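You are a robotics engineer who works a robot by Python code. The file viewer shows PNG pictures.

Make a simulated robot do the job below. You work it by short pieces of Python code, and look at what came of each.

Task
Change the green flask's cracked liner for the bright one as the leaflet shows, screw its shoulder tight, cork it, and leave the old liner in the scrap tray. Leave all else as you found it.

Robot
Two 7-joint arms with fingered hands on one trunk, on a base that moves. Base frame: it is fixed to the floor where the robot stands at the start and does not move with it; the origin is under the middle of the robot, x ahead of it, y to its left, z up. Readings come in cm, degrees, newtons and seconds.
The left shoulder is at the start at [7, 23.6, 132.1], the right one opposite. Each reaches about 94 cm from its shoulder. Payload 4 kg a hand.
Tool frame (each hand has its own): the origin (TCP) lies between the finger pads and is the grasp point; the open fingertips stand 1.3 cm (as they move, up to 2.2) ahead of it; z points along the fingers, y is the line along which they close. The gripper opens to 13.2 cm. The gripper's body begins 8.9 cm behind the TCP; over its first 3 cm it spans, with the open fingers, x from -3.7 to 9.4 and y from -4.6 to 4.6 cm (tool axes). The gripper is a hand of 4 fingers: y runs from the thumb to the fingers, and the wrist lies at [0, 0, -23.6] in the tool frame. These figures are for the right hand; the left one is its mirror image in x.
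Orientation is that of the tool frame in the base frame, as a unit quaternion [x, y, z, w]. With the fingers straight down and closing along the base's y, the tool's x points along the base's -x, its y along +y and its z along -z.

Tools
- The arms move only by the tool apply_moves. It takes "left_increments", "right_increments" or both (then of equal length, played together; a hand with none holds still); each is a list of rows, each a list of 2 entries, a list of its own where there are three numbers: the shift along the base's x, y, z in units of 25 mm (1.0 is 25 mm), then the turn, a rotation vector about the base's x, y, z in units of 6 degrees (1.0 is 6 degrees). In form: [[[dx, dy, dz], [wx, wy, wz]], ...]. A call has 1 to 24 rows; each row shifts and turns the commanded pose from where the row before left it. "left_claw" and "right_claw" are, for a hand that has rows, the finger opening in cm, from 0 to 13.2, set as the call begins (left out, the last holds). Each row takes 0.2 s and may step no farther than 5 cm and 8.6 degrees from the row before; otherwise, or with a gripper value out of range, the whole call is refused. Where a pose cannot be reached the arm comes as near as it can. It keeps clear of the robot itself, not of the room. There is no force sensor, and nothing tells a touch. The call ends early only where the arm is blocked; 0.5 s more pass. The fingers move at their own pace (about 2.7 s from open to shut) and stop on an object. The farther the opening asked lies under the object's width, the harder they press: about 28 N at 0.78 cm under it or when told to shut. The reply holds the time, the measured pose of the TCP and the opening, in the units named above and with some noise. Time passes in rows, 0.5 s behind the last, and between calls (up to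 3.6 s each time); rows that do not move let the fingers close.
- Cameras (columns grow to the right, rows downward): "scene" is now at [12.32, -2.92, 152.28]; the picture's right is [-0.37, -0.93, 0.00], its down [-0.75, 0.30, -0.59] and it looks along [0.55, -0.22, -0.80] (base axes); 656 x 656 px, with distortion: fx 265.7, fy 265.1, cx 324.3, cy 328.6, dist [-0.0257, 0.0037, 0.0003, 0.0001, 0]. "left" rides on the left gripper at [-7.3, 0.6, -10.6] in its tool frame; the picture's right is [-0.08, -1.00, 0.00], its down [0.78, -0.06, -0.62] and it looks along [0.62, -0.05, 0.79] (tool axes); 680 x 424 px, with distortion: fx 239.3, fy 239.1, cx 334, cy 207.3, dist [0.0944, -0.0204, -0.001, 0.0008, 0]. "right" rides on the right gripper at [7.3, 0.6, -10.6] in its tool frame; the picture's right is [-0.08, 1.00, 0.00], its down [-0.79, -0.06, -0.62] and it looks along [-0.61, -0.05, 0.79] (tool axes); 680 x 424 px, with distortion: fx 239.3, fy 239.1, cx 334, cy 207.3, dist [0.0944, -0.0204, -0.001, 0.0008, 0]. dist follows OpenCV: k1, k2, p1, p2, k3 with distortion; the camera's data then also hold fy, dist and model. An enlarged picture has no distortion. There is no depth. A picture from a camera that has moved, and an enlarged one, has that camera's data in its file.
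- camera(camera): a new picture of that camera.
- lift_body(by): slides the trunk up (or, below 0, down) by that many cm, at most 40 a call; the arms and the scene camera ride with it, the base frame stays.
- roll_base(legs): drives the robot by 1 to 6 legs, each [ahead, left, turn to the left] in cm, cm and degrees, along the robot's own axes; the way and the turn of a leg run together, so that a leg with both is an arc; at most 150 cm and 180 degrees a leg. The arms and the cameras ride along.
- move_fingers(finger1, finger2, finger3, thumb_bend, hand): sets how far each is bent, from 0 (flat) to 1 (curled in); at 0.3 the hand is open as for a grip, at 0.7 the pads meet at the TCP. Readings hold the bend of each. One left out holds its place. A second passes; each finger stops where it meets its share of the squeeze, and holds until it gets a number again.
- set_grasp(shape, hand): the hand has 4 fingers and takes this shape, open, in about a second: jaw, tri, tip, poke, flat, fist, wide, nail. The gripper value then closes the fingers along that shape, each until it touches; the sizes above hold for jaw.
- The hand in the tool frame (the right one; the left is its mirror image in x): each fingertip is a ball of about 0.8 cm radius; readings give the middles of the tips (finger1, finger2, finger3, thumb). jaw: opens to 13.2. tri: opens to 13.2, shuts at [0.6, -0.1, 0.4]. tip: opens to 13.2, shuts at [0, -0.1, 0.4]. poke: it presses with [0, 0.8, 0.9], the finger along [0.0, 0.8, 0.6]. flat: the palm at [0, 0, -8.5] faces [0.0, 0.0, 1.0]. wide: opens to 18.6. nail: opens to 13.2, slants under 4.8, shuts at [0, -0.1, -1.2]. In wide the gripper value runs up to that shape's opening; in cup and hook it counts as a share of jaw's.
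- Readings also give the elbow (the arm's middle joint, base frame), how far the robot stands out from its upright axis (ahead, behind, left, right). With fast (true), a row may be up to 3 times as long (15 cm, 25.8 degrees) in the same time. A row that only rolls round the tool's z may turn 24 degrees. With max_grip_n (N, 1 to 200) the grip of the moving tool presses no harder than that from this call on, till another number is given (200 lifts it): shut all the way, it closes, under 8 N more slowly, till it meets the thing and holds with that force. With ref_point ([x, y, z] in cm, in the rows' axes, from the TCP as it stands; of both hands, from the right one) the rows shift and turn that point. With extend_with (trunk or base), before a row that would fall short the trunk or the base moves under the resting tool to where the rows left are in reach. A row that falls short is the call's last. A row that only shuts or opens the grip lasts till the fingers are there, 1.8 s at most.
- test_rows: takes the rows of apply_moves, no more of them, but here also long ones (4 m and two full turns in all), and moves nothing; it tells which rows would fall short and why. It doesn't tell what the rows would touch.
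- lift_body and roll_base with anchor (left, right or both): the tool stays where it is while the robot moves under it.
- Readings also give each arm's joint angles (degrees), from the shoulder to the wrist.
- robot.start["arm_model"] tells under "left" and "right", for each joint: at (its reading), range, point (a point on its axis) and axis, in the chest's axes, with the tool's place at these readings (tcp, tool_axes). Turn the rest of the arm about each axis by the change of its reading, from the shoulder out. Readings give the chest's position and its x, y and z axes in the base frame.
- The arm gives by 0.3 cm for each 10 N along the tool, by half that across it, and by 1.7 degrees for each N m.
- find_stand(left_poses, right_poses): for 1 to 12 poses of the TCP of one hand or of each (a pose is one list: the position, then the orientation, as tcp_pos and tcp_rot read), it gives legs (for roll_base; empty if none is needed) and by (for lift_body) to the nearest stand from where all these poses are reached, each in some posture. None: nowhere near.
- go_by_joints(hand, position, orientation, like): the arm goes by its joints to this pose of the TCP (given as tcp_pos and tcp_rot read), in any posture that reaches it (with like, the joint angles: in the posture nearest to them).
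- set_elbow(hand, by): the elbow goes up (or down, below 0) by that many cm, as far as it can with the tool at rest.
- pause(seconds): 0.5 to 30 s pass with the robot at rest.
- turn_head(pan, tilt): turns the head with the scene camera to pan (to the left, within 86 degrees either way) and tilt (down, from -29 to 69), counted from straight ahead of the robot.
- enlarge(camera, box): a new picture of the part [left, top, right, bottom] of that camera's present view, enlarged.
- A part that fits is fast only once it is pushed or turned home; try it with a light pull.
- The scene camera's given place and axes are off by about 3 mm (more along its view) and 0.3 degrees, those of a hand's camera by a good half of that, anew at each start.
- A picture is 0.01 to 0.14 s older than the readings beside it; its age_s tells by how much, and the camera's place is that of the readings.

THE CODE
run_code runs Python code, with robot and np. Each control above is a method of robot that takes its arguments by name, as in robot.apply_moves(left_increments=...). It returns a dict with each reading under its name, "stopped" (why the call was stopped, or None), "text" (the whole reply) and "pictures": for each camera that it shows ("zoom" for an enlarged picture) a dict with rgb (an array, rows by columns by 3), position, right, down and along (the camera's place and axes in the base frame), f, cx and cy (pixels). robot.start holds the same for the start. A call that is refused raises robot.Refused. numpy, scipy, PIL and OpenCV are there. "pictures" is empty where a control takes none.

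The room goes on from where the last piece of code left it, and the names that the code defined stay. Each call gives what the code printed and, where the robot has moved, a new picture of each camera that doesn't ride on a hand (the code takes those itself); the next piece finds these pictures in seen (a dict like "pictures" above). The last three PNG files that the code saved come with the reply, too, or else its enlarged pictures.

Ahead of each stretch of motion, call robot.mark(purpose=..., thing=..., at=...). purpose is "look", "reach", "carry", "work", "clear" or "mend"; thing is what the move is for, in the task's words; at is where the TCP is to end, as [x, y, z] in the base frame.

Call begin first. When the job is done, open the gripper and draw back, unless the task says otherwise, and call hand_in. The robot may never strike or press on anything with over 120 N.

Request:
begin()

```text
The code runs in /workdir/runs/start0.
time: 0.0
left_tcp_pos: [48.2, -6.22, 124.75]
left_tcp_rot: [0.0, 1.0, 0.0, 0.001]
left_opening: 13.15
left_shape: jaw
left_bend: [0.3, 0.3, 0.3, 0.3]
left_fingertips: [[-2.28, 7.39, 0.52], [0.06, 7.44, 0.58], [2.29, 7.38, 0.53], [0.1, -7.6, 0.39]]
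left_joint angles: [142.4, -3.1, -117.6, 87.0, -61.8, 53.7, -89.2]
left_elbow: [28.89, 18.9, 158.44]
right_tcp_pos: [32.52, -45.56, 125.24]
right_tcp_rot: [0.0, 1.0, 0.0, 0.0]
right_opening: 13.19
right_shape: jaw
right_bend: [0.3, 0.3, 0.3, 0.3]
right_fingertips: [[2.32, 7.45, 0.45], [-0.07, 7.48, 0.54], [-2.26, 7.41, 0.52], [0.03, -7.55, 0.46]]
right_joint angles: [131.3, -17.8, 82.3, 122.2, 83.6, 43.7, 70.3]
right_elbow: [32.13, -15.97, 154.83]
trunk travel left (down, up): [-80.0, 14.0]
robot x, y, heading: [0.1, -0.28, -0.0]
stands out: [58.2, 28.8, 29.9, 54.3]
chest position: [0.35, -0.2, 132.05]
chest axes: [[1.0, 0.0, -0.0031], [0.0, 1.0, 0.001], [0.0031, -0.001, 1.0]]
head pan, tilt: [-21.9, 53.3]
at 0 s; pictures: scene
```

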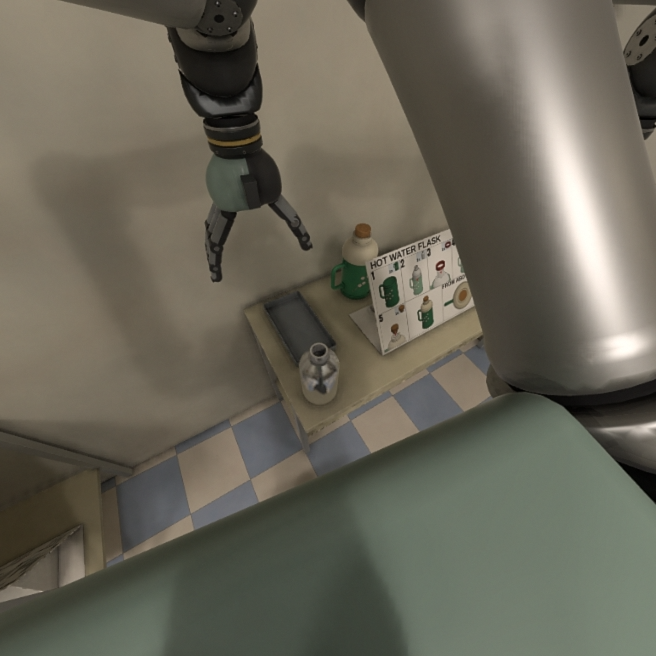

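```python
from PIL import Image
import cv2, json
def save(p,name):
    Image.fromarray(np.asarray(p['rgb']).astype(np.uint8)).save(name)
print(robot.start.keys())
print(robot.start['arm_model'])
r=robot.enlarge(camera='scene',box=[350,215,490,355]); save(r['pictures']['zoom'],'z1.png')
print(r['text'])
print({k:v for k,v in r['pictures']['zoom'].items() if k!='rgb'})
r=robot.camera(camera='left'); save(r['pictures']['left'],'l.png')
r=robot.camera(camera='right'); save(r['pictures']['right'],'r.png')
print({k:v for k,v in r['pictures']['right'].items() if k!='rgb'})
```

```text
dict_keys(['stopped', 'text', 'time', 'left_tcp_pos', 'left_tcp_rot', 'left_opening', 'left_shape', 'left_bend', 'left_fingertips', 'left_joint angles', 'left_elbow', 'right_tcp_pos', 'right_tcp_rot', 'right_opening', 'right_shape', 'right_bend', 'right_fingertips', 'right_joint angles', 'right_elbow', 'trunk travel left (down, up)', 'robot x, y, heading', 'stands out', 'chest position', 'chest axes', 'head pan, tilt', 'pictures', 'arm_model'])
{'left': {'at': [142.41, -3.11, -117.55, 87.02, -61.84, 53.65, -89.2], 'range': [[-66.0, 170.0], [-23.0, 147.0], [-147.0, 147.0], [2.0, 144.0], [-84.0, 84.0], [-115.0, 115.0], [-172.0, 172.0]], 'point': [[6.59, 16.36, 0.03], [6.59, 23.69, 0.02], [12.91, 23.13, 8.29], [28.73, 19.06, 26.57], [40.92, -5.82, 21.36], [47.27, -5.92, 16.74], [47.3, -5.92, 11.24]], 'axis': [[0.0, -1.0, 0.001], [-0.7942, 0.0006, 0.6076], [-0.6067, 0.0533, -0.7931], [0.7194, 0.4614, -0.5193], [-0.5883, 0.0073, -0.8086], [0.014, 0.9999, -0.0011], [-0.0053, 0.0012, 1.0]], 'slides': [False, False, False, False, False, False, False], 'tcp': [47.39, -5.95, -6.89], 'tool_axes': [[-1.0, 0.0001, -0.0053], [0.0001, 1.0, -0.0012], [0.0053, -0.0012, -1.0]]}, 'right': {'at': [131.34, -17.79, 82.27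, 122.19, 83.6, 43.69, 70.25], 'range': [[-66.0, 170.0], [-23.0, 147.0], [-147.0, 147.0], [2.0, 144.0], [-84.0, 84.0], [-115.0, 115.0], [-172.0, 172.0]], 'point': [[6.59, -16.09, 0.07], [6.59, -23.41, 0.07], [14.02, -20.22, 6.65], [31.79, -15.74, 22.93], [26.53, -43.43, 22.87], [31.66, -45.28, 17.23], [31.69, -45.29, 11.73]], 'axis': [[0.0, -1.0, 0.001], [0.6629, -0.0008, -0.7487], [0.7129, 0.3063, 0.6308], [0.6876, -0.1288, -0.7145], [0.6766, -0.2433, 0.695], [0.3383, 0.941, 0.0], [0.0055, -0.002, -1.0]], 'slides': [False, False, False, False, False, False, False], 'tcp': [31.8, -45.33, -6.41], 'tool_axes': [[-1.0, 0.0005, -0.0055], [0.0005, 1.0, -0.002], [0.0055, -0.002, -1.0]]}}
4.61 times; it has an f, cx and cy of its own
{'position': array([ 12.32,  -2.92, 152.28]), 'right': array([-3.733e-01, -9.277e-01,  2.000e-04]), 'down': array([-0.7457,  0.2999, -0.595 ]), 'along': array([ 0.5519, -0.2223, -0.8037]), 'f': 1225.1, 'cx': -118.7, 'cy': 532.7, 'age_s': 0.05}
{'position': array([ 25.29, -44.99, 135.99]), 'right': array([7.650e-02, 9.971e-01, 4.000e-04]), 'down': array([ 0.7854, -0.0605,  0.6159]), 'along': array([ 0.6142, -0.0469, -0.7877]), 'f': 239.3, 'cx': 334.0, 'cy': 207.3, 'fy': 239.1, 'dist': array([ 0.0944, -0.0204, -0.001 ,  0.0008,  0.    ]), 'model': 'radial', 'age_s': 0.03}
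at 0 s; pictures: z1.png, l.png, r.png
```

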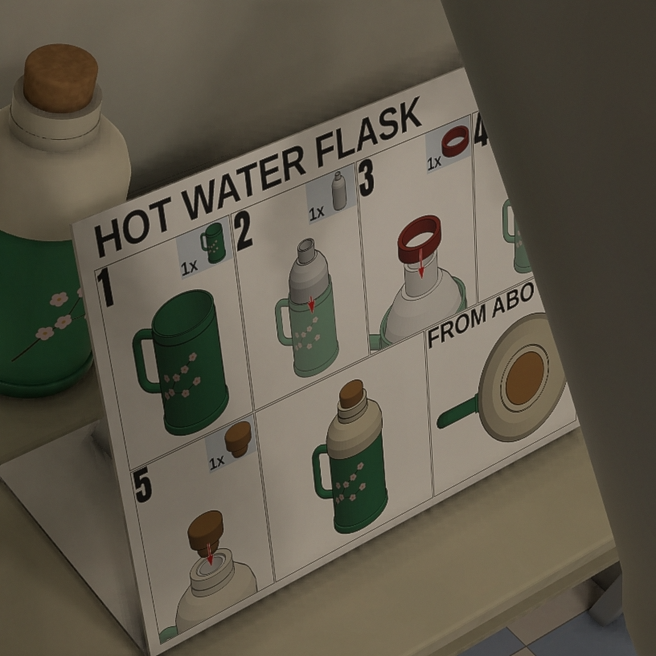

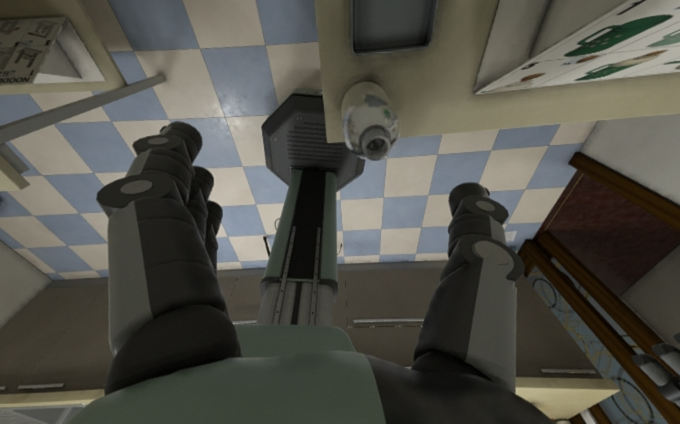

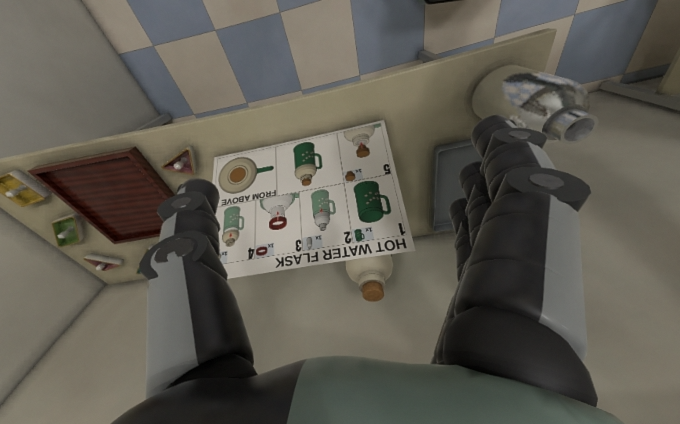

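```python
r=robot.enlarge(camera='right',box=[205,110,425,290]); Image.fromarray(r['pictures']['zoom']['rgb']).rotate(180).save('z1.png')
r=robot.enlarge(camera='right',box=[205,170,305,270]); Image.fromarray(r['pictures']['zoom']['rgb']).rotate(180).save('z2.png')
r=robot.enlarge(camera='scene',box=[230,210,440,420]); save(r['pictures']['zoom'],'z3.png')
```

```text
at 0 s; pictures: z1.png, z2.png, z3.png
```

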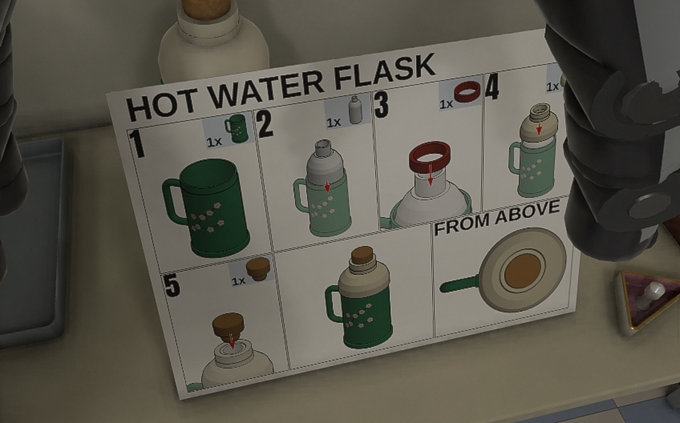

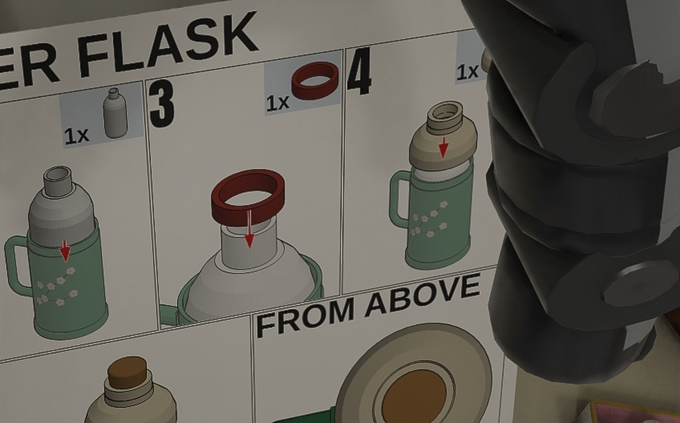

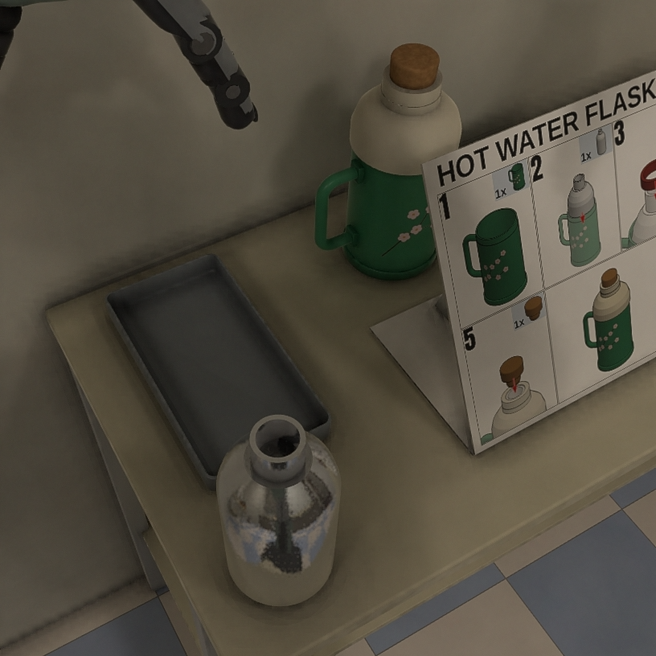

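```python
P={}
def zoom(cam,box,name):
    r=robot.enlarge(camera=cam,box=box); p=r['pictures']['zoom']; P[name]=p; save(p,name+'.png'); return p
def shot(cam,name):
    r=robot.camera(camera=cam); p=r['pictures'][cam]; P[name]=p; save(p,name+'.png'); return p
def ray(p,u,v):
    if isinstance(p,str): p=P[p]
    if 'dist' in p:
        K=np.array([[p['f'],0,p['cx']],[0,p.get('fy',p['f']),p['cy']],[0,0,1]])
        x,y=cv2.undistortPointsIter(np.array([[[u,v]]],float),K,np.array(p['dist'],float),None,None,(3,100,1e-9))[0,0]
    else:
        x=(u-p['cx'])/p['f']; y=(v-p['cy'])/p['f']
    d=x*np.array(p['right'])+y*np.array(p['down'])+np.array(p['along'])
    return np.array(p['position'],float), d/np.linalg.norm(d)
def proj(p,X):
    if isinstance(p,str): p=P[p]
    X=np.atleast_2d(np.array(X,float))-np.array(p['position'])
    c=np.stack([X@np.array(p['right']),X@np.array(p['down']),X@np.array(p['along'])],1)
    K=np.array([[p['f'],0,p['cx']],[0,p.get('fy',p['f']),p['cy']],[0,0,1]])
    uv,_=cv2.projectPoints(c,np.zeros(3),np.zeros(3),K,np.array(p.get('dist',np.zeros(5)),float))
    return uv[:,0,:]
def tri(*obs):
    A=np.zeros((3,3));b=np.zeros(3);rs=[]
    for (p,u,v) in obs:
        o,d=ray(p,u,v);M=np.eye(3)-np.outer(d,d);A+=M;b+=M@o;rs.append((o,M))
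    X=np.linalg.solve(A,b)
    return X.round(2),[round(float(np.linalg.norm(M@(X-o))),2) for o,M in rs]
def onz(p,u,v,z):
    o,d=ray(p,u,v);return (o+d*(z-o[2])/d[2]).round(2)
shot('scene','s0');shot('left','l0');shot('right','r0')
zoom('scene',[230,210,440,420],'s0z')
zoom('left',[300,0,520,170],'l0z')
zoom('right',[330,20,610,310],'r0z')
```

```text
at 0 s; pictures: s0z.png, l0z.png, r0z.png
```

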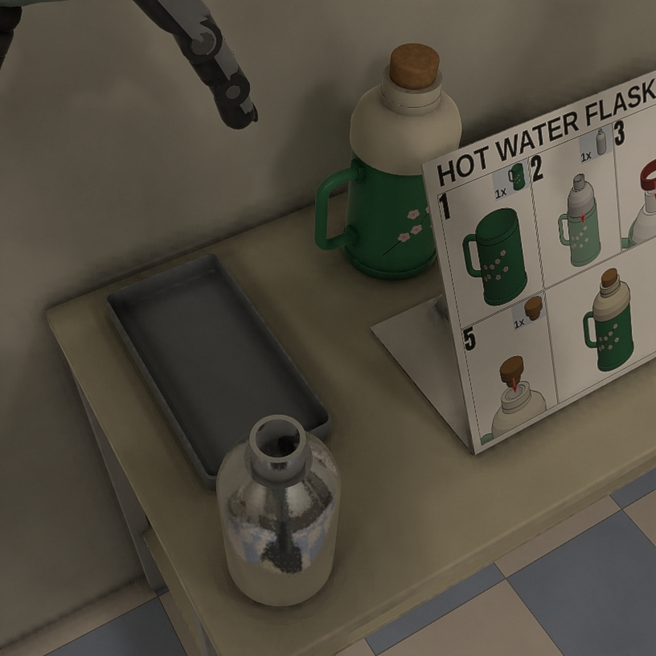

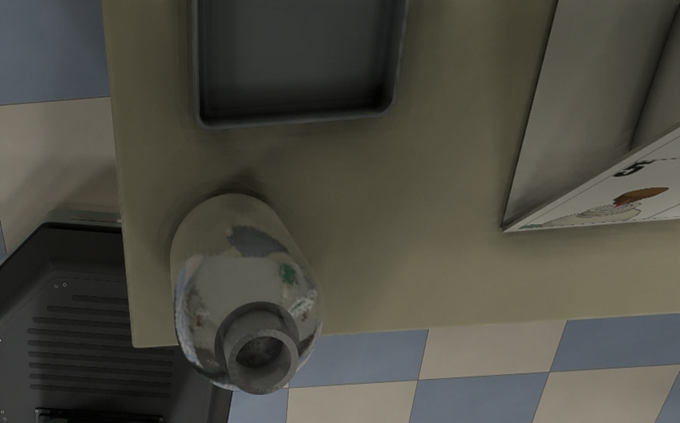

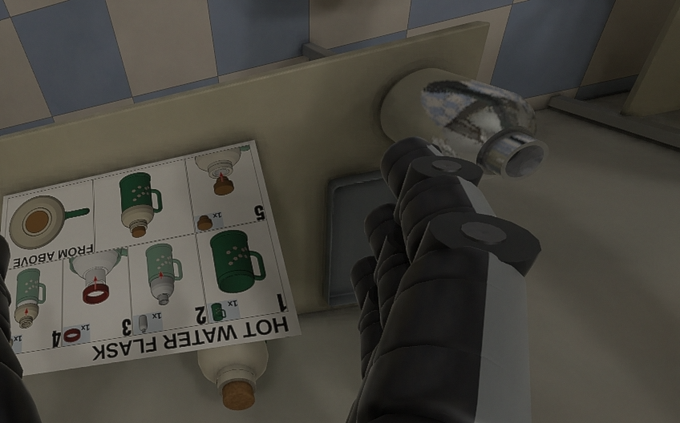

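```python
print('liner top',tri(('s0z',278,438),('l0z',263,360),('r0z',525,160)))
print('cork top',tri(('s0z',415,59),('r0z',238,397)))
print('leaflet BL',tri(('s0z',475,453),('l0z',503,231),('r0z',255,140)))
print('leaflet TL',tri(('s0z',423,163),('r0z',301,334)))
print('table corner',tri(('l0z',133,347),('r0z',490,22)))
print('tray corner',tri(('s0z',329,418),('l0z',389,112),('r0z',330,181)))
```

```text
liner top (array([ 41.1 , -13.16, 102.42]), [0.38, 0.2, 0.36])
cork top (array([ 73.68, -40.21, 106.06]), [0.64, 0.64])
leaflet BL (array([ 44.42, -35.15,  81.31]), [0.44, 0.29, 0.3])
leaflet TL (array([ 58.76, -33.26, 107.3 ]), [0.38, 0.38])
table corner (array([31.82, -5.77, 80.04]), [0.03, 0.03])
tray corner (array([ 51.91, -22.98,  82.84]), [1.11, 0.31, 0.97])
at 0 s; pictures: none, as the robot has not moved
```

```python
for n,(u,v) in dict(far_left=(47,310),far_mid=(310,205),front1=(330,650),front2=(640,480),leaf_foot=(371,328),flask_bottom_front=(385,279)).items():
    print(n,onz('s0z',u,v,80.5))
for n,(u,v) in dict(t1=(106,292),t2=(213,254),t3=(331,420),t4=(205,484)).items():
    print(n,onz('s0z',u,v,83))
for n,(u,v) in dict(corner=(556,30),front=(0,160),far=(107,284),leafBR=(215,157),leafBL=(385,121),tri=(180,162),redtray=(135,148),red2=(30,172),red3=(115,242)).items():
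    print(n,onz('r0',u,v,80.5))
zoom('scene',[315,215,405,305],'s0f')
zoom('scene',[240,320,500,580],'s0g')
zoom('right',[0,0,340,300],'r0g')
```

```text
far_left [80.32  0.4  80.5 ]
far_mid [ 85.35 -34.48  80.5 ]
front1 [ 32.44 -14.37  80.5 ]
front2 [ 36.35 -49.51  80.5 ]
leaf_foot [ 63.97 -33.07  80.5 ]
flask_bottom_front [ 70.17 -37.8   80.5 ]
t1 [78.13 -6.46 83.  ]
t2 [ 79.29 -19.59  83.  ]
t3 [ 52.81 -23.2   83.  ]
t4 [50.62 -9.17 83.  ]
corner [31.92 -6.15 80.5 ]
front [  48.56 -125.56   80.5 ]
far [  97.46 -132.86   80.5 ]
leafBR [ 50.54 -76.48  80.5 ]
leafBL [ 44.67 -34.87  80.5 ]
tri [ 51.37 -85.41  80.5 ]
redtray [ 47.27 -93.78  80.5 ]
red2 [  52.02 -121.59   80.5 ]
red3 [  77.08 -117.41   80.5 ]
at 0 s; pictures: s0f.png, s0g.png, r0g.png
```

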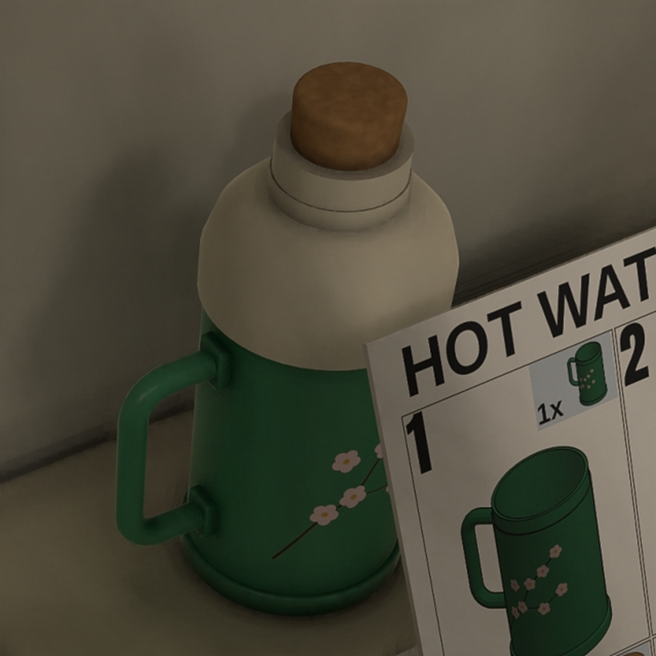

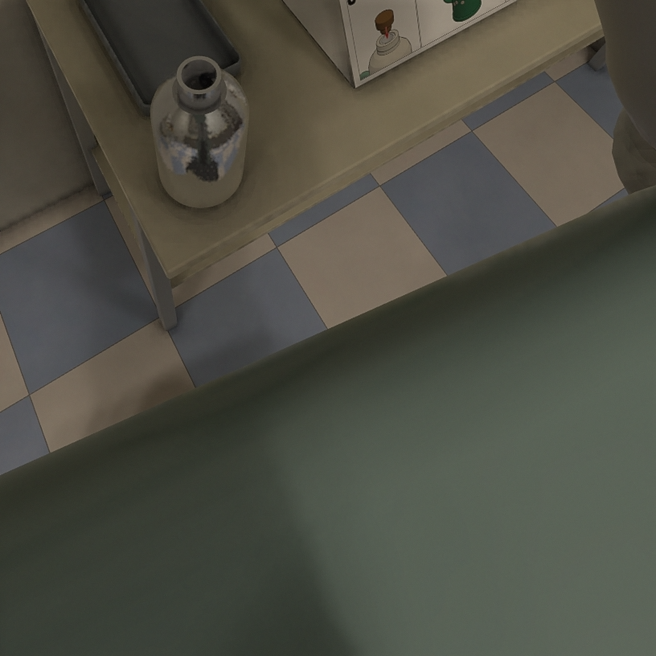

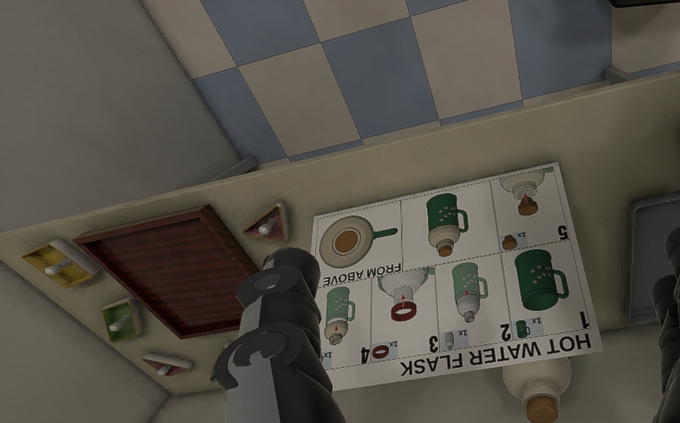

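```python
zoom('right',[330,240,420,310],'r0f')
zoom('right',[465,50,605,150],'r0l')
zoom('scene',[280,335,360,415],'s0l')
print(onz('s0g',170,328,0),onz('s0g',105,196,0),onz('s0g',598,68,0),onz('r0g',608,72,0),onz('r0g',250,160,0))
```

```text
[43.84 -5.83  0.  ] [77.6  -1.16  0.  ] [  62.14 -138.01    0.  ] [43.6  -5.74  0.  ] [  62.3  -138.04    0.  ]
at 0 s; pictures: r0f.png, r0l.png, s0l.png
```

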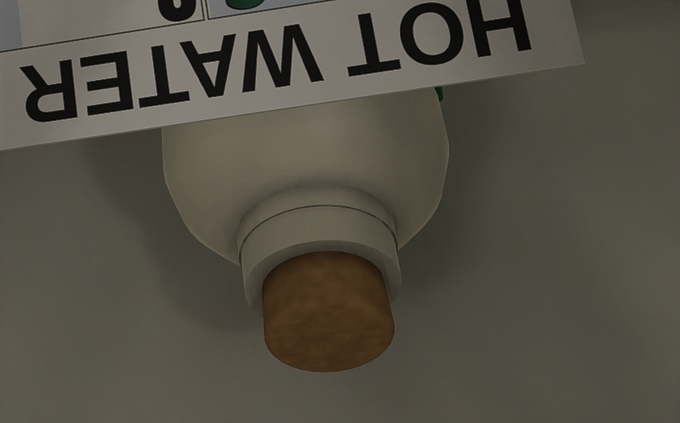

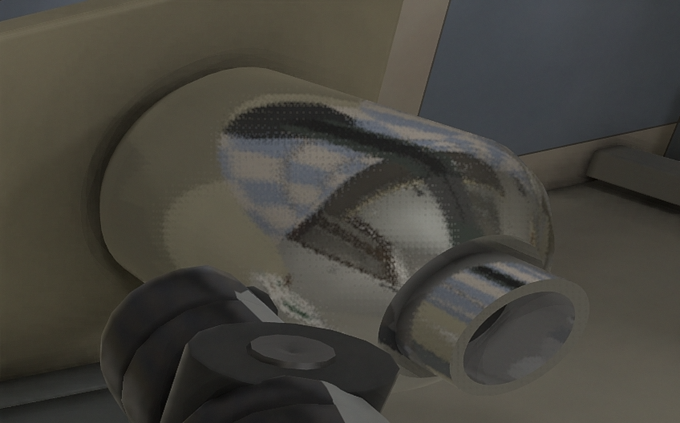

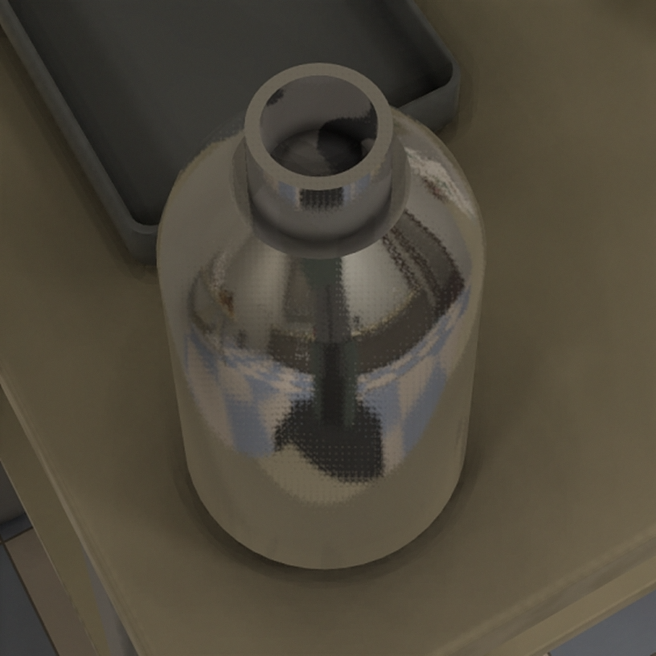

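```python
from scipy.optimize import least_squares
def circ_res(p,pts,c,r):
    out=[]
    for (u,v) in pts:
        o,d=ray(p,u,v); X=o+d*(c[2]-o[2])/d[2]
        out.append(np.hypot(*(X[:2]-c[:2]))-r)
    return out
def fitc(obs,x0,fix={}):
    idx=[i for i in range(4) if i not in fix]
    def full(x):
        y=np.array(x0,float); y[idx]=x
        for k,v in fix.items(): y[k]=v
        return y
    f=lambda x:np.concatenate([circ_res(p,pts,full(x)[:3],full(x)[3]) for p,pts in obs])
    s=least_squares(f,np.array(x0,float)[idx]); return full(s.x).round(2), round(float(np.sqrt(np.mean(s.fun**2))),3)
def overlay(name,circles,out,pts=None):
    im=np.ascontiguousarray(P[name]['rgb']).copy()
    for c in circles:
        t=np.linspace(0,2*np.pi,72,endpoint=False)
        X=np.stack([c[0]+c[3]*np.cos(t),c[1]+c[3]*np.sin(t),c[2]+0*t],1)
        for u,v in proj(name,X): cv2.circle(im,(int(round(u)),int(round(v))),1,(255,0,0),-1)
    if pts is not None:
        for u,v in proj(name,pts): cv2.circle(im,(int(round(u)),int(round(v))),2,(0,255,255),-1)
    Image.fromarray(im).save(out)
lt_s=[(245,127),(318,63),(392,126),(318,190),(266,82),(371,82),(266,172),(371,171)]
lt_r=[(450,366),(480,396),(555,371),(589,312),(555,279),(490,307)]
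lt_l=[(229,358),(263,329),(298,360),(263,393)]
print('liner top',fitc([('s0l',lt_s),('r0l',lt_r),('l0z',lt_l)],[41,-13,102.4,2]))
print(' s',fitc([('s0l',lt_s)],[41,-13,102.4,2],{2:102.3}),fitc([('r0l',lt_r)],[41,-13,102.4,2],{2:102.3}),fitc([('l0z',lt_l)],[41,-13,102.4,2],{2:102.3}))
lb_s=[(190,490),(240,545),(325,569),(400,548),(455,497)]
lb_r=[(100,215),(110,165),(160,100),(215,72)]
lb_l=[(172,245),(190,212),(228,194),(262,201)]
print('liner bot',fitc([('s0l',lb_s),('r0l',lb_r),('l0z',lb_l)],[41,-13,80.4,5]))
ck_s=[(293,98),(350,62),(407,100),(312,72),(390,73)]
ck_r=[(265,335),(330,372),(394,330),(285,362),(375,359)]
print('cork',fitc([('s0f',ck_s),('r0f',ck_r)],[74,-40,106,2.5]))
print('flask bottom',fitc([('s0f',[(183,550),(215,590),(290,615),(360,603),(400,570)])],[75,-40,80.4,5.5],{2:80.4}))
```

```text
liner top (array([ 41.18, -13.23, 102.54,   1.98]), 0.195)
 s (array([ 41.54, -13.39, 102.3 ,   2.  ]), 0.012) (array([ 40.99, -13.04, 102.3 ,   2.  ]), 0.048) (array([ 41.03, -13.03, 102.3 ,   1.92]), 0.011)
liner bot (array([ 41.1 , -13.22,  82.28,   4.7 ]), 0.205)
cork (array([ 73.73, -40.3 , 106.55,   2.36]), 0.472)
flask bottom (array([ 75.25, -41.02,  80.4 ,   6.04]), 0.02)
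at 0 s; pictures: none, as the robot has not moved
```

```python
from scipy.spatial.transform import Rotation as R
AM=robot.start['arm_model']
def fk_chest(hand,q):
    m=AM[hand]; Rm=np.eye(3); t=np.zeros(3); pts=[]
    for i in range(7):
        p=np.array(m['point'][i]); a=np.array(m['axis'][i]); a=a/np.linalg.norm(a)
        pts.append(Rm@p+t)
        Ri=R.from_rotvec(a*np.radians(q[i]-m['at'][i])).as_matrix()
        t=Rm@(p-Ri@p)+t; Rm=Rm@Ri
    return Rm@np.array(m['tcp'])+t, Rm@np.array(m['tool_axes']).T, np.array(pts)
def chest(x,y,h,z): return np.array([x,y,z],float),R.from_euler('z',h,degrees=True).as_matrix()
def fk(hand,q,ch):
    p,Rm,pts=fk_chest(hand,q); c,Rc=ch
    return Rc@p+c,Rc@Rm,pts@Rc.T+c
def ik(hand,pos,Rt,ch,q0,elbow=None,w=0.002):
    rg=np.array(AM[hand]['range'])
    def f(q):
        p,Rm,pts=fk(hand,q,ch)
        e=[p-pos,R.from_matrix(Rm@Rt.T).as_rotvec()*30,w*(q-q0)]
        if elbow is not None: e.append(0.02*(pts[3]-elbow))
        return np.concatenate(e)
    s=least_squares(f,np.clip(q0,rg[:,0]+1.01,rg[:,1]-1.01),bounds=(rg[:,0]+1,rg[:,1]-1))
    p,Rm,pts=fk(hand,s.x,ch)
    return s.x,np.linalg.norm(s.fun[:6]),pts
def Rdown(yaw): return R.from_euler('z',yaw,degrees=True).as_matrix()@np.diag([-1.,1,-1])
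def Rside(head,pitch):
    z=np.array([np.cos(np.radians(head))*np.cos(np.radians(pitch)),np.sin(np.radians(head))*np.cos(np.radians(pitch)),-np.sin(np.radians(pitch))])
    y=np.array([-np.sin(np.radians(head)),np.cos(np.radians(head)),0]); return np.stack([np.cross(y,z),y,z],1)
for h in ('left','right'):
    print(fk_chest(h,np.zeros(7))[2].round(1),fk_chest(h,np.zeros(7))[0].round(1))
zoom('left',[220,70,420,370],'l0b')
for z in (10,20,30): print(z,[onz('l0',u,v,z) for u,v in [(293,95),(262,126),(267,165),(322,97),(363,172)]])
# handle: ray to bar, several assumed directions
c=np.array([75.0,-40.8])
for nm,(u,v) in dict(top_att=(222,357),bot_att=(207,513),bar_top=(135,405),bar_bot=(133,528)).items():
    o,d=ray('s0f',u,v)
    for ang in (90,98,105):
        n=np.array([-np.sin(np.radians(ang)),np.cos(np.radians(ang))]); s=((c-o[:2])@n)/(d[:2]@n); X=o+s*d
        print(nm,ang,X.round(1),np.linalg.norm(X[:2]-c).round(1))
```

```text
[[  6.6  16.4   0. ]
 [  6.6  23.7   0. ]
 [  6.6  23.7 -10.4]
 [  9.8  23.6 -34.7]
 [  6.8  23.6 -62.7]
 [  6.8  23.6 -70.6]
 [  6.8  23.6 -76.1]] [  6.9  23.6 -94.2]
[[  6.6 -16.1   0.1]
 [  6.6 -23.4   0.1]
 [  6.6 -23.4 -10.3]
 [  9.8 -23.5 -34.6]
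 [  6.8 -23.5 -62.7]
 [  6.8 -23.5 -70.5]
 [  6.8 -23.5 -76. ]] [  6.9 -23.5 -94.1]
10 [array([24.  , 11.72, 10.  ]), array([ 7.86, 28.21, 10.  ]), array([-14.6 ,  27.99,  10.  ]), array([24.31, -2.15, 10.  ]), array([-14.69, -28.29,  10.  ])]
20 [array([26.51, 10.34, 20.  ]), array([11.65, 25.5 , 20.  ]), array([-9.01, 25.31, 20.  ]), array([26.79, -2.43, 20.  ]), array([ -9.1 , -26.48,  20.  ])]
30 [array([29.02,  8.95, 30.  ]), array([15.45, 22.8 , 30.  ]), array([-3.42, 22.62, 30.  ]), array([29.28, -2.71, 30.  ]), array([ -3.5 , -24.68,  30.  ])]
top_att 90 [ 75.  -35.8  93.8] 5.0
top_att 98 [ 74.2 -35.4  94.5] 5.4
top_att 105 [ 73.5 -35.   95.2] 6.0
bot_att 90 [ 75.  -35.7  83.9] 5.1
bot_att 98 [ 74.2 -35.3  84.7] 5.6
bot_att 105 [ 73.4 -34.9  85.6] 6.1
bar_top 90 [ 75.  -31.5  92.3] 9.3
bar_top 98 [ 73.6 -30.9  93.6] 10.0
bar_top 105 [ 72.2 -30.2  95. ] 11.0
bar_bot 90 [ 75.  -31.6  84.3] 9.2
bar_bot 98 [ 73.6 -31.   85.8] 9.9
bar_bot 105 [ 72.2 -30.3  87.3] 10.8
at 0 s; pictures: l0b.png
```

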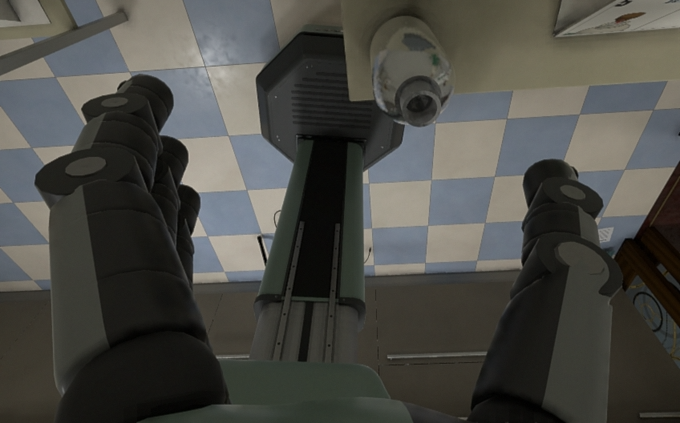

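```python
np.set_printoptions(suppress=True,precision=2,linewidth=160)
def segd(a,b,c,r=0):  # distance from segment ab to vertical segment c (x,y,z0,z1)
    t=np.linspace(0,1,50)[:,None];X=a+(b-a)*t
    dz=np.maximum(0,np.maximum(c[2]-X[:,2],X[:,2]-c[3]))
    return np.min(np.hypot(np.maximum(np.hypot(X[:,0]-c[0],X[:,1]-c[1])-r,0),dz))
for (bx,by,bh,bz) in [(13,-24,0,132),(13,-24,0,126),(12,-18,0,126)]:
    ch=chest(bx,by,bh,bz);print('--- stand',bx,by,bh,bz)
    for head,pitch in [(-82,5),(-72,5)]:
        q,e,pts=ik('left',np.array([73.6,-31,89.7]),Rside(head,pitch),ch,np.array([60,40,-40,50,-30,60,0.]),elbow=np.array([45,25,115]))
        print('L',head,q.round(0),round(e,2),'elbow',pts[3].round(0),'wrist',pts[5].round(0),'newliner',segd(pts[3],pts[5],(41,-13,80,103),4.8).round(1),'old',segd(pts[3],pts[5],(57,-16,80,103),4.8).round(1))
    for nm,pos in dict(cork=(75,-41,105),hi=(75,-41,124),behind=(77,-55,82),behind2=(79,-68,87),front=(45,-26.5,87),strip=(41,-43,82),tray=(57,-16,101),new=(41,-13,101),newhi=(41,-13,126)).items():
        q,e,pts=ik('right',np.array(pos,float),Rdown(0),ch,np.array([90,40,50,60,30,70,0.]),elbow=np.array([40,by-50,150]))
        print('R',nm,q.round(0),round(e,2),'elbow',pts[3].round(0))
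```

```text
--- stand 13 -24 0 132
L -82 [ 47.  21. -75.  55. -18.  45. 127.] 0.01 elbow [ 45.   9. 110.] wrist [70. -8. 92.] newliner 15.8 old 9.5
L -72 [ 43.  26. -79.  67.  -2.  32. 136.] 0.01 elbow [ 42.  12. 109.] wrist [66. -9. 92.] newliner 15.1 old 6.9
R cork [120. -22. 146.  75.  57.  38. 131.] 1.79 elbow [ 49. -36. 146.]
R hi [136. -19. 146.  67.  76.  53. 147.] 0.02 elbow [ 45. -38. 154.]
R behind [ 91.  -5. 146.  57.  39.  28. 115.] 0.01 elbow [ 54. -46. 130.]
R behind2 [ 90.  12. 146.  40.  46.  39. 112.] 0.01 elbow [ 53. -56. 130.]
R front [100. -22. 146. 135.  70. -25.  71.] 19.08 elbow [ 52. -36. 135.]
R strip [ 94. -22. 146. 132.  54. -29.  80.] 7.37 elbow [ 53. -36. 132.]
R tray [ 90. -22. 146.  25.  83.  42. 171.] 19.35 elbow [ 52. -36. 130.]
R new [116. -22. 146. 143.  78.  -6.  72.] 29.24 elbow [ 50. -36. 144.]
R newhi [ 140.  -21. -118.   68.   83.  114. -119.] 11.68 elbow [ 41. -33. 155.]
--- stand 13 -24 0 126
L -82 [ 52.  28. -81.  69.  -9.  39. 139.] 0.01 elbow [ 45.  13. 107.] wrist [70. -8. 92.] newliner 18.1 old 10.1
L -72 [ 51.  32. -88.  79.   5.  26. 146.] 0.01 elbow [ 44.  15. 107.] wrist [66. -9. 92.] newliner 16.7 old 7.1
R cork [126. -22. 146.  75.  61.  42. 134.] 1.34 elbow [ 48. -36. 143.]
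R hi [139. -17. 146.  62.  83.  56. 154.] 1.23 elbow [ 44. -39. 150.]
R behind [100.  -7. 146.  65.  41.  29. 113.] 0.01 elbow [ 54. -45. 129.]
R behind2 [100.  10. 146.  50.  45.  41. 107.] 0.01 elbow [ 53. -55. 129.]
R front [111. -22. 146. 143.  69. -19.  69.] 18.9 elbow [ 51. -36. 135.]
R strip [105. -22. 146. 142.  55. -26.  74.] 7.07 elbow [ 52. -36. 132.]
R tray [ 97. -22. 146.  30.  83.  40. 171.] 21.18 elbow [ 53. -36. 128.]
R new [133. -22. 146. 143.  74.  11.  83.] 29.68 elbow [ 45. -36. 147.]
R newhi [ 145.  -15. -114.   72.   83.  114. -118.] 8.5 elbow [ 39. -36. 152.]
--- stand 12 -18 0 126
L -82 [ 52.  19. -80.  63. -11.  37. 138.] 0.01 elbow [ 46.  14. 106.] wrist [70. -8. 92.] newliner 18.7 old 10.3
L -72 [ 52.  23. -87.  73.   4.  23. 146.] 0.01 elbow [ 45.  17. 106.] wrist [66. -9. 92.] newliner 17.3 old 7.1
R cork [127. -18. 146.  78.  55.  42. 124.] 0.02 elbow [ 47. -32. 144.]
R hi [118. -18. 146.  33. -83. 114.   4.] 8.07 elbow [ 49. -32. 140.]
R behind [ 97.   1. 146.  58.  41.  33. 110.] 0.01 elbow [ 53. -44. 128.]
R behind2 [ 90.  22. 146.  25.  57.  48. 118.] 0.53 elbow [ 50. -56. 123.]
R front [115. -22. 146. 142.  62. -16.  73.] 14.77 elbow [ 49. -30. 138.]
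R strip [107. -22. 146. 139.  47. -21.  79.] 3.12 elbow [ 51. -30. 133.]
R tray [105. -22. 146.  44.  83.  43. 168.] 18.66 elbow [ 51. -30. 132.]
R new [137. -22. 146. 143.  69.  13.  84.] 25.14 elbow [ 43. -30. 148.]
R newhi [ 147.   -5. -118.   81.   83.  114. -122.] 9.85 elbow [ 38. -36. 154.]
at 0 s; pictures: none, as the robot has not moved
```

```python
for (bx,by,bh,bz) in [(13,-22,0,132),(13,-22,0,126)]:
    ch=chest(bx,by,bh,bz);print('--- stand',bx,by,bh,bz)
    for nm,pos in dict(cork=(75,-41,105),hi=(75,-41,124),behind=(77,-55,82),behind2=(79,-68,87),front=(45,-26.5,87),strip=(41,-43,82),tray=(57,-16,101),new=(41,-13,101),newhi=(41,-13,126)).items():
        for el in ([40,by-50,150],[40,by-60,130]):
            q,e,pts=ik('right',np.array(pos,float),Rdown(0),ch,np.array([90,40,-90,60,-30,70,0.]),elbow=np.array(el))
            print('R',nm,q.round(0),round(e,2),'elbow',pts[3].round(0))
```

```text
--- stand 13 -22 0 132
R cork [ 113.   22. -126.   77.  -68.   27.   54.] 0.01 elbow [ 51. -56. 143.]
R cork [ 103.   25. -107.   73.  -83.   15.   47.] 0.02 elbow [ 52. -57. 139.]
R hi [ 130.   13. -131.   65.  -83.   48.   40.] 0.02 elbow [ 47. -51. 153.]
R hi [ 130.   13. -131.   65.  -83.   47.   40.] 0.03 elbow [ 47. -51. 153.]
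R behind [  91.   22. -146.   56.  -40.   28.   47.] 0.02 elbow [ 53. -57. 130.]
R behind [  80.   27. -116.   47.  -62.   13.   25.] 0.03 elbow [ 51. -58. 125.]
R behind2 [  88.   26. -146.   35.  -47.   42.   27.] 0.04 elbow [ 51. -59. 129.]
R behind2 [  88.   26. -146.   35.  -47.   42.   27.] 0.03 elbow [ 51. -59. 128.]
R front [  94.   10. -124.  123.  -59.  -13.  108.] 0.02 elbow [ 54. -49. 133.]
R front [  74.   18. -102.  120.  -83.  -21.  102.] 0.02 elbow [ 52. -53. 122.]
R strip [  94.   35. -145.  132.  -44.  -29.   83.] 0.01 elbow [ 49. -64. 132.]
R strip [  72.   49. -115.  131.  -66.  -33.   77.] 0.01 elbow [ 43. -70. 123.]
R tray [ 110.   -0. -112.   99.  -65.   16.   99.] 0.02 elbow [ 53. -42. 143.]
R tray [ 96.   3. -97.  96. -83.   6.  93.] 0.02 elbow [ 54. -44. 136.]
R new [ 113.   -9. -106.  120.  -62.   11.  129.] 0.02 elbow [ 51. -37. 145.]
R new [ 96.  -7. -94. 117. -83.   4. 124.] 0.03 elbow [ 54. -38. 136.]
R newhi [140.   2. -86. 112. -71.  47. 120.] 0.02 elbow [ 42. -43. 159.]
R newhi [132.  -0. -78. 110. -83.  43. 117.] 0.02 elbow [ 45. -42. 156.]
--- stand 13 -22 0 126
R cork [ 121.   19. -131.   78.  -68.   35.   55.] 0.01 elbow [ 49. -55. 142.]
R cork [ 112.   23. -113.   73.  -83.   24.   47.] 0.02 elbow [ 51. -56. 138.]
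R hi [ 137.    4. -146.   57.  -82.   65.   33.] 0.04 elbow [ 45. -46. 150.]
R hi [ 137.    4. -145.   57.  -83.   64.   32.] 0.04 elbow [ 45. -46. 150.]
R behind [  99.   24. -146.   64.  -44.   29.   47.] 0.02 elbow [ 52. -58. 129.]
R behind [  88.   30. -117.   56.  -66.   14.   29.] 0.02 elbow [ 51. -61. 124.]
R behind2 [  97.   29. -146.   43.  -53.   41.   25.] 0.03 elbow [ 51. -61. 127.]
R behind2 [  97.   29. -146.   43.  -53.   41.   25.] 0.02 elbow [ 51. -61. 127.]
R front [ 108.    8. -124.  129.  -54.   -5.  114.] 0.02 elbow [ 53. -48. 135.]
R front [  86.   17. -102.  127.  -81.  -11.  109.] 0.02 elbow [ 54. -53. 123.]
R strip [ 106.   34. -146.  140.  -46.  -24.   90.] 0.02 elbow [ 49. -63. 132.]
R strip [  86.   48. -119.  140.  -70.  -26.   87.] 0.01 elbow [ 45. -69. 123.]
R tray [ 120.   -0. -113.  101.  -61.   25.  102.] 0.02 elbow [ 50. -42. 143.]
R tray [105.   3. -96.  97. -83.  14.  94.] 0.02 elbow [ 53. -44. 135.]
R new [ 126.   -7. -103.  122.  -55.   21.  131.] 0.02 elbow [ 47. -38. 146.]
R new [106.  -6. -89. 119. -81.  14. 126.] 0.02 elbow [ 52. -39. 136.]
R newhi [148.   2. -87. 105. -73.  57. 113.] 0.02 elbow [ 38. -44. 156.]
R newhi [142.   1. -81. 103. -83.  53. 110.] 0.03 elbow [ 40. -43. 154.]
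at 0 s; pictures: none, as the robot has not moved
```

```python
S={}
def upd(r):
    global S
    S=r
    return r
def show(r=None):
    r=r or S
    print('t',r['time'],'stopped',r['stopped'])
    for h in ('left','right'):
        Rm=R.from_quat(r[h+'_tcp_rot']).as_matrix()
        print(h,np.array(r[h+'_tcp_pos']),'z',Rm[:,2].round(3).tolist(),'y',Rm[:,1].round(3).tolist(),'open',r[h+'_opening'],'q',r[h+'_joint angles'],'el',r[h+'_elbow'])
    print('base',r['robot x, y, heading'],'chest',r['chest position'])
robot.mark(purpose='reach',thing='green flask',at=[59,-27,125])
r=upd(robot.roll_base(legs=[[11,-21,0]])); show(); print(r['text'])
```

```text
t 2.4 stopped None
left [ 59.09 -26.87 124.79] z [-0.006, 0.004, -1.0] y [-0.004, 1.0, 0.004] open 13.15 q [142.5, -3.1, -117.6, 87.1, -61.9, 53.8, -89.3] el [40.07, -1.84, 158.77]
right [ 43.71 -66.42 125.12] z [-0.002, 0.002, -1.0] y [-0.002, 1.0, 0.002] open 13.19 q [131.4, -17.8, 82.3, 122.2, 83.7, 43.8, 70.3] el [43.05, -36.53, 154.86]
base [10.89, -20.81, 0.1] chest [11.37, -21.19, 131.96]
time: 2.4
left_tcp_pos: [59.09, -26.87, 124.79]
left_tcp_rot: [-0.002, 1.0, 0.002, -0.003]
left_opening: 13.15
left_shape: jaw
left_bend: [0.3, 0.3, 0.3, 0.3]
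left_fingertips: [[-2.28, 7.39, 0.52], [0.06, 7.44, 0.58], [2.29, 7.38, 0.53], [0.1, -7.6, 0.39]]
left_joint angles: [142.5, -3.1, -117.6, 87.1, -61.9, 53.8, -89.3]
left_elbow: [40.07, -1.84, 158.77]
right_tcp_pos: [43.71, -66.42, 125.12]
right_tcp_rot: [-0.001, 1.0, 0.001, -0.001]
right_opening: 13.19
right_shape: jaw
right_bend: [0.3, 0.3, 0.3, 0.3]
right_fingertips: [[2.32, 7.45, 0.45], [-0.07, 7.48, 0.54], [-2.26, 7.41, 0.52], [0.03, -7.55, 0.46]]
right_joint angles: [131.4, -17.8, 82.3, 122.2, 83.7, 43.8, 70.3]
right_elbow: [43.05, -36.53, 154.86]
trunk travel left (down, up): [-80.0, 14.0]
robot x, y, heading: [10.89, -20.81, 0.1]
stands out: [58.3, 28.8, 29.7, 54.4]
chest position: [11.37, -21.19, 131.96]
chest axes: [[1.0, 0.0031, -0.0039], [-0.0031, 1.0, 0.0023], [0.0039, -0.0023, 1.0]]
head pan, tilt: [-21.9, 53.3]
at 2 s; pictures: scene
```

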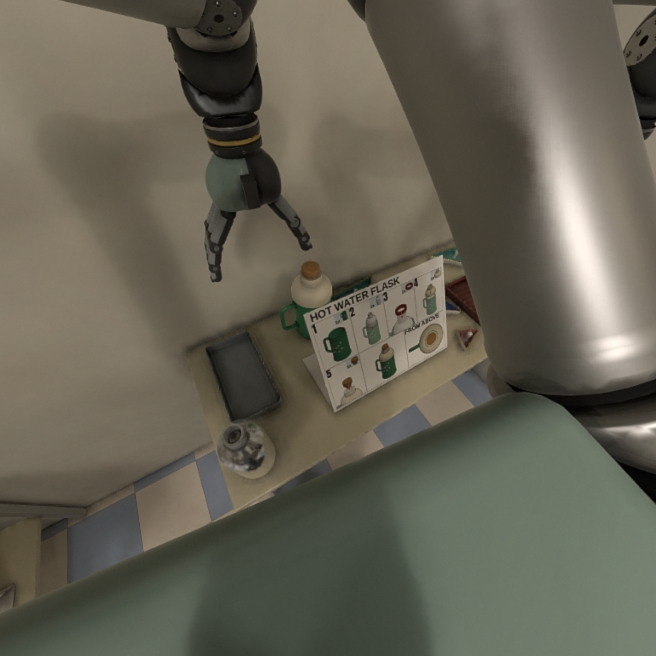

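```python
zoom('scene',[268,252,368,352],'s1f')
zoom('scene',[290,230,490,430],'s1g')
shot('right','r1')
```

```text
at 2 s; pictures: s1f.png, s1g.png, r1.png
```

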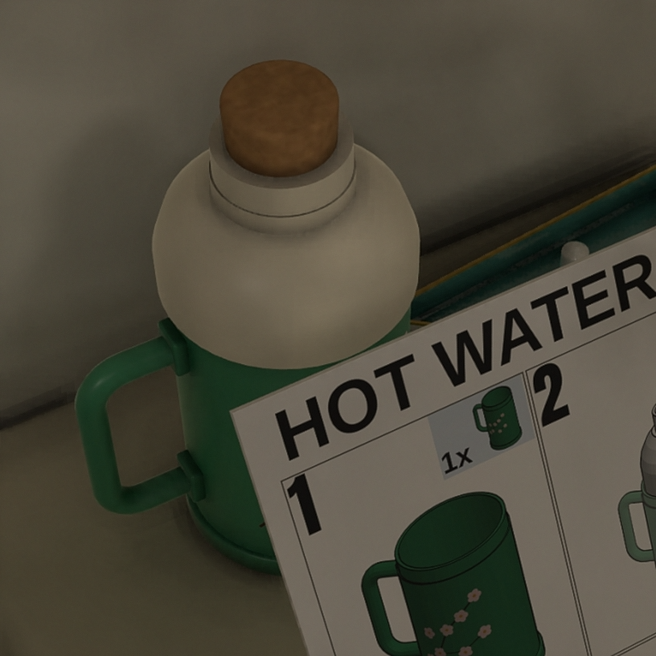

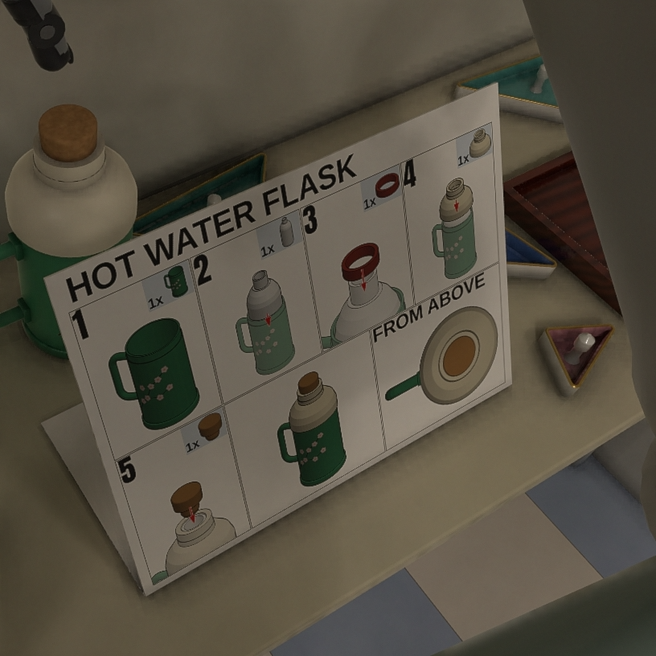

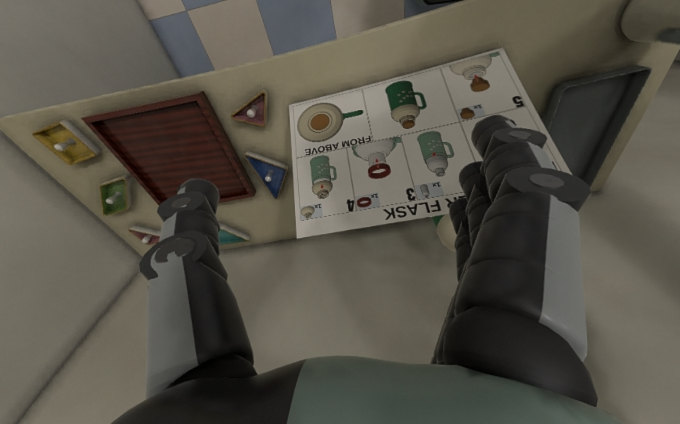

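```python
ck1=[(220,100),(279,60),(339,100),(240,71),(320,71)]
print('cork',fitc([('s0f',ck_s),('s1f',ck1)],[74,-40,106,2.5]))
sh0=[(199,290),(222,335),(270,362),(330,370)]
sh1=[(163,305),(200,348),(290,369),(350,358),(400,322)]
print('shoulder rim',fitc([('s0f',sh0),('s1f',sh1)],[75,-41,96,5.8]))
nk0=[(272,170),(295,200),(340,211),(385,203),(411,175)]
nk1=[(210,175),(235,205),(283,216),(330,204),(356,170)]
print('neck seam',fitc([('s0f',nk0),('s1f',nk1)],[75,-41,102,2.9]))
print(tri(('s0f',222,357),('s1f',174,343)),tri(('s0f',207,513),('s1f',190,475)))
print(tri(('s0f',135,405),('s1f',91,395)),tri(('s0f',133,528),('s1f',108,497)))
print('leafTL',tri(('s0f',366,343),('s1f',231,410)))
from scipy.spatial.transform import Slerp
def chest_now(r=None):
    r=r or S
    return np.array(r['chest position']),np.array(r['chest axes']).T
def pose(h,r=None):
    r=r or S
    return np.array(r[h+'_tcp_pos'],float),R.from_quat(r[h+'_tcp_rot']).as_matrix()
ch=chest_now()
p0,R0=pose('left'); p1=np.array([72.3,-21.5,90]); R1=Rside(-80,5)
sl=Slerp([0,1],R.from_matrix([R0,R1])); q=np.array(S['left_joint angles'])
for t in np.linspace(0,1,9):
    q,e,pts=ik('left',p0+(p1-p0)*t,sl(t).as_matrix(),ch,q,w=0.02)
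    print(round(t,2),q.round(0),round(e,2),pts[3].round(0),pts[5].round(0))
```

```text
cork (array([ 74.3 , -40.4 , 106.63,   2.36]), 0.076)
shoulder rim (array([ 74.5 , -40.39,  96.69,   5.68]), 0.056)
neck seam (array([ 74.46, -40.46, 103.02,   3.  ]), 0.059)
(array([ 72.95, -34.64,  95.89]), [0.16, 0.16]) (array([ 73.27, -34.64,  86.02]), [0.21, 0.21])
(array([ 73.18, -30.64,  94.08]), [0.02, 0.02]) (array([ 72.84, -30.51,  86.89]), [0.18, 0.18])
leafTL (array([ 59.32, -33.29, 107.38]), [0.1, 0.1])
0.0 [ 142.   -4. -118.   86.  -62.   54.  -90.] 0.0 [ 40.  -2. 158.] [ 59. -27. 148.]
0.12 [ 138.    6. -117.  100.  -52.   35.  -89.] 0.05 [ 42.   4. 157.] [ 58. -23. 144.]
0.25 [ 134.   14. -119.  111.  -43.   16.  -95.] 0.04 [ 44.   8. 155.] [ 56. -19. 138.]
0.38 [ 127.   21. -124.  117.  -32.   -0. -108.] 0.04 [ 45.  13. 151.] [ 56. -15. 131.]
0.5 [ 118.   28. -131.  118.  -16.  -11. -130.] 0.05 [ 47.  17. 145.] [ 57. -10. 124.]
0.62 [ 107.   34. -136.  113.    3.  -10. -155.] 0.06 [ 47.  20. 139.] [ 58.  -6. 116.]
0.75 [  96.   32. -142.  102.   25.    0. -171.] 0.06 [ 48.  20. 133.] [ 61.  -3. 108.]
0.88 [  83.   25. -146.   78.   46.   16. -171.] 1.35 [ 49.  16. 126.] [ 65.  -0. 100.]
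1.0 [  63.   20. -134.   48.   59.   36. -171.] 0.18 [ 47.  12. 115.] [68.  2. 92.]
at 2 s; pictures: none, as the robot has not moved
```

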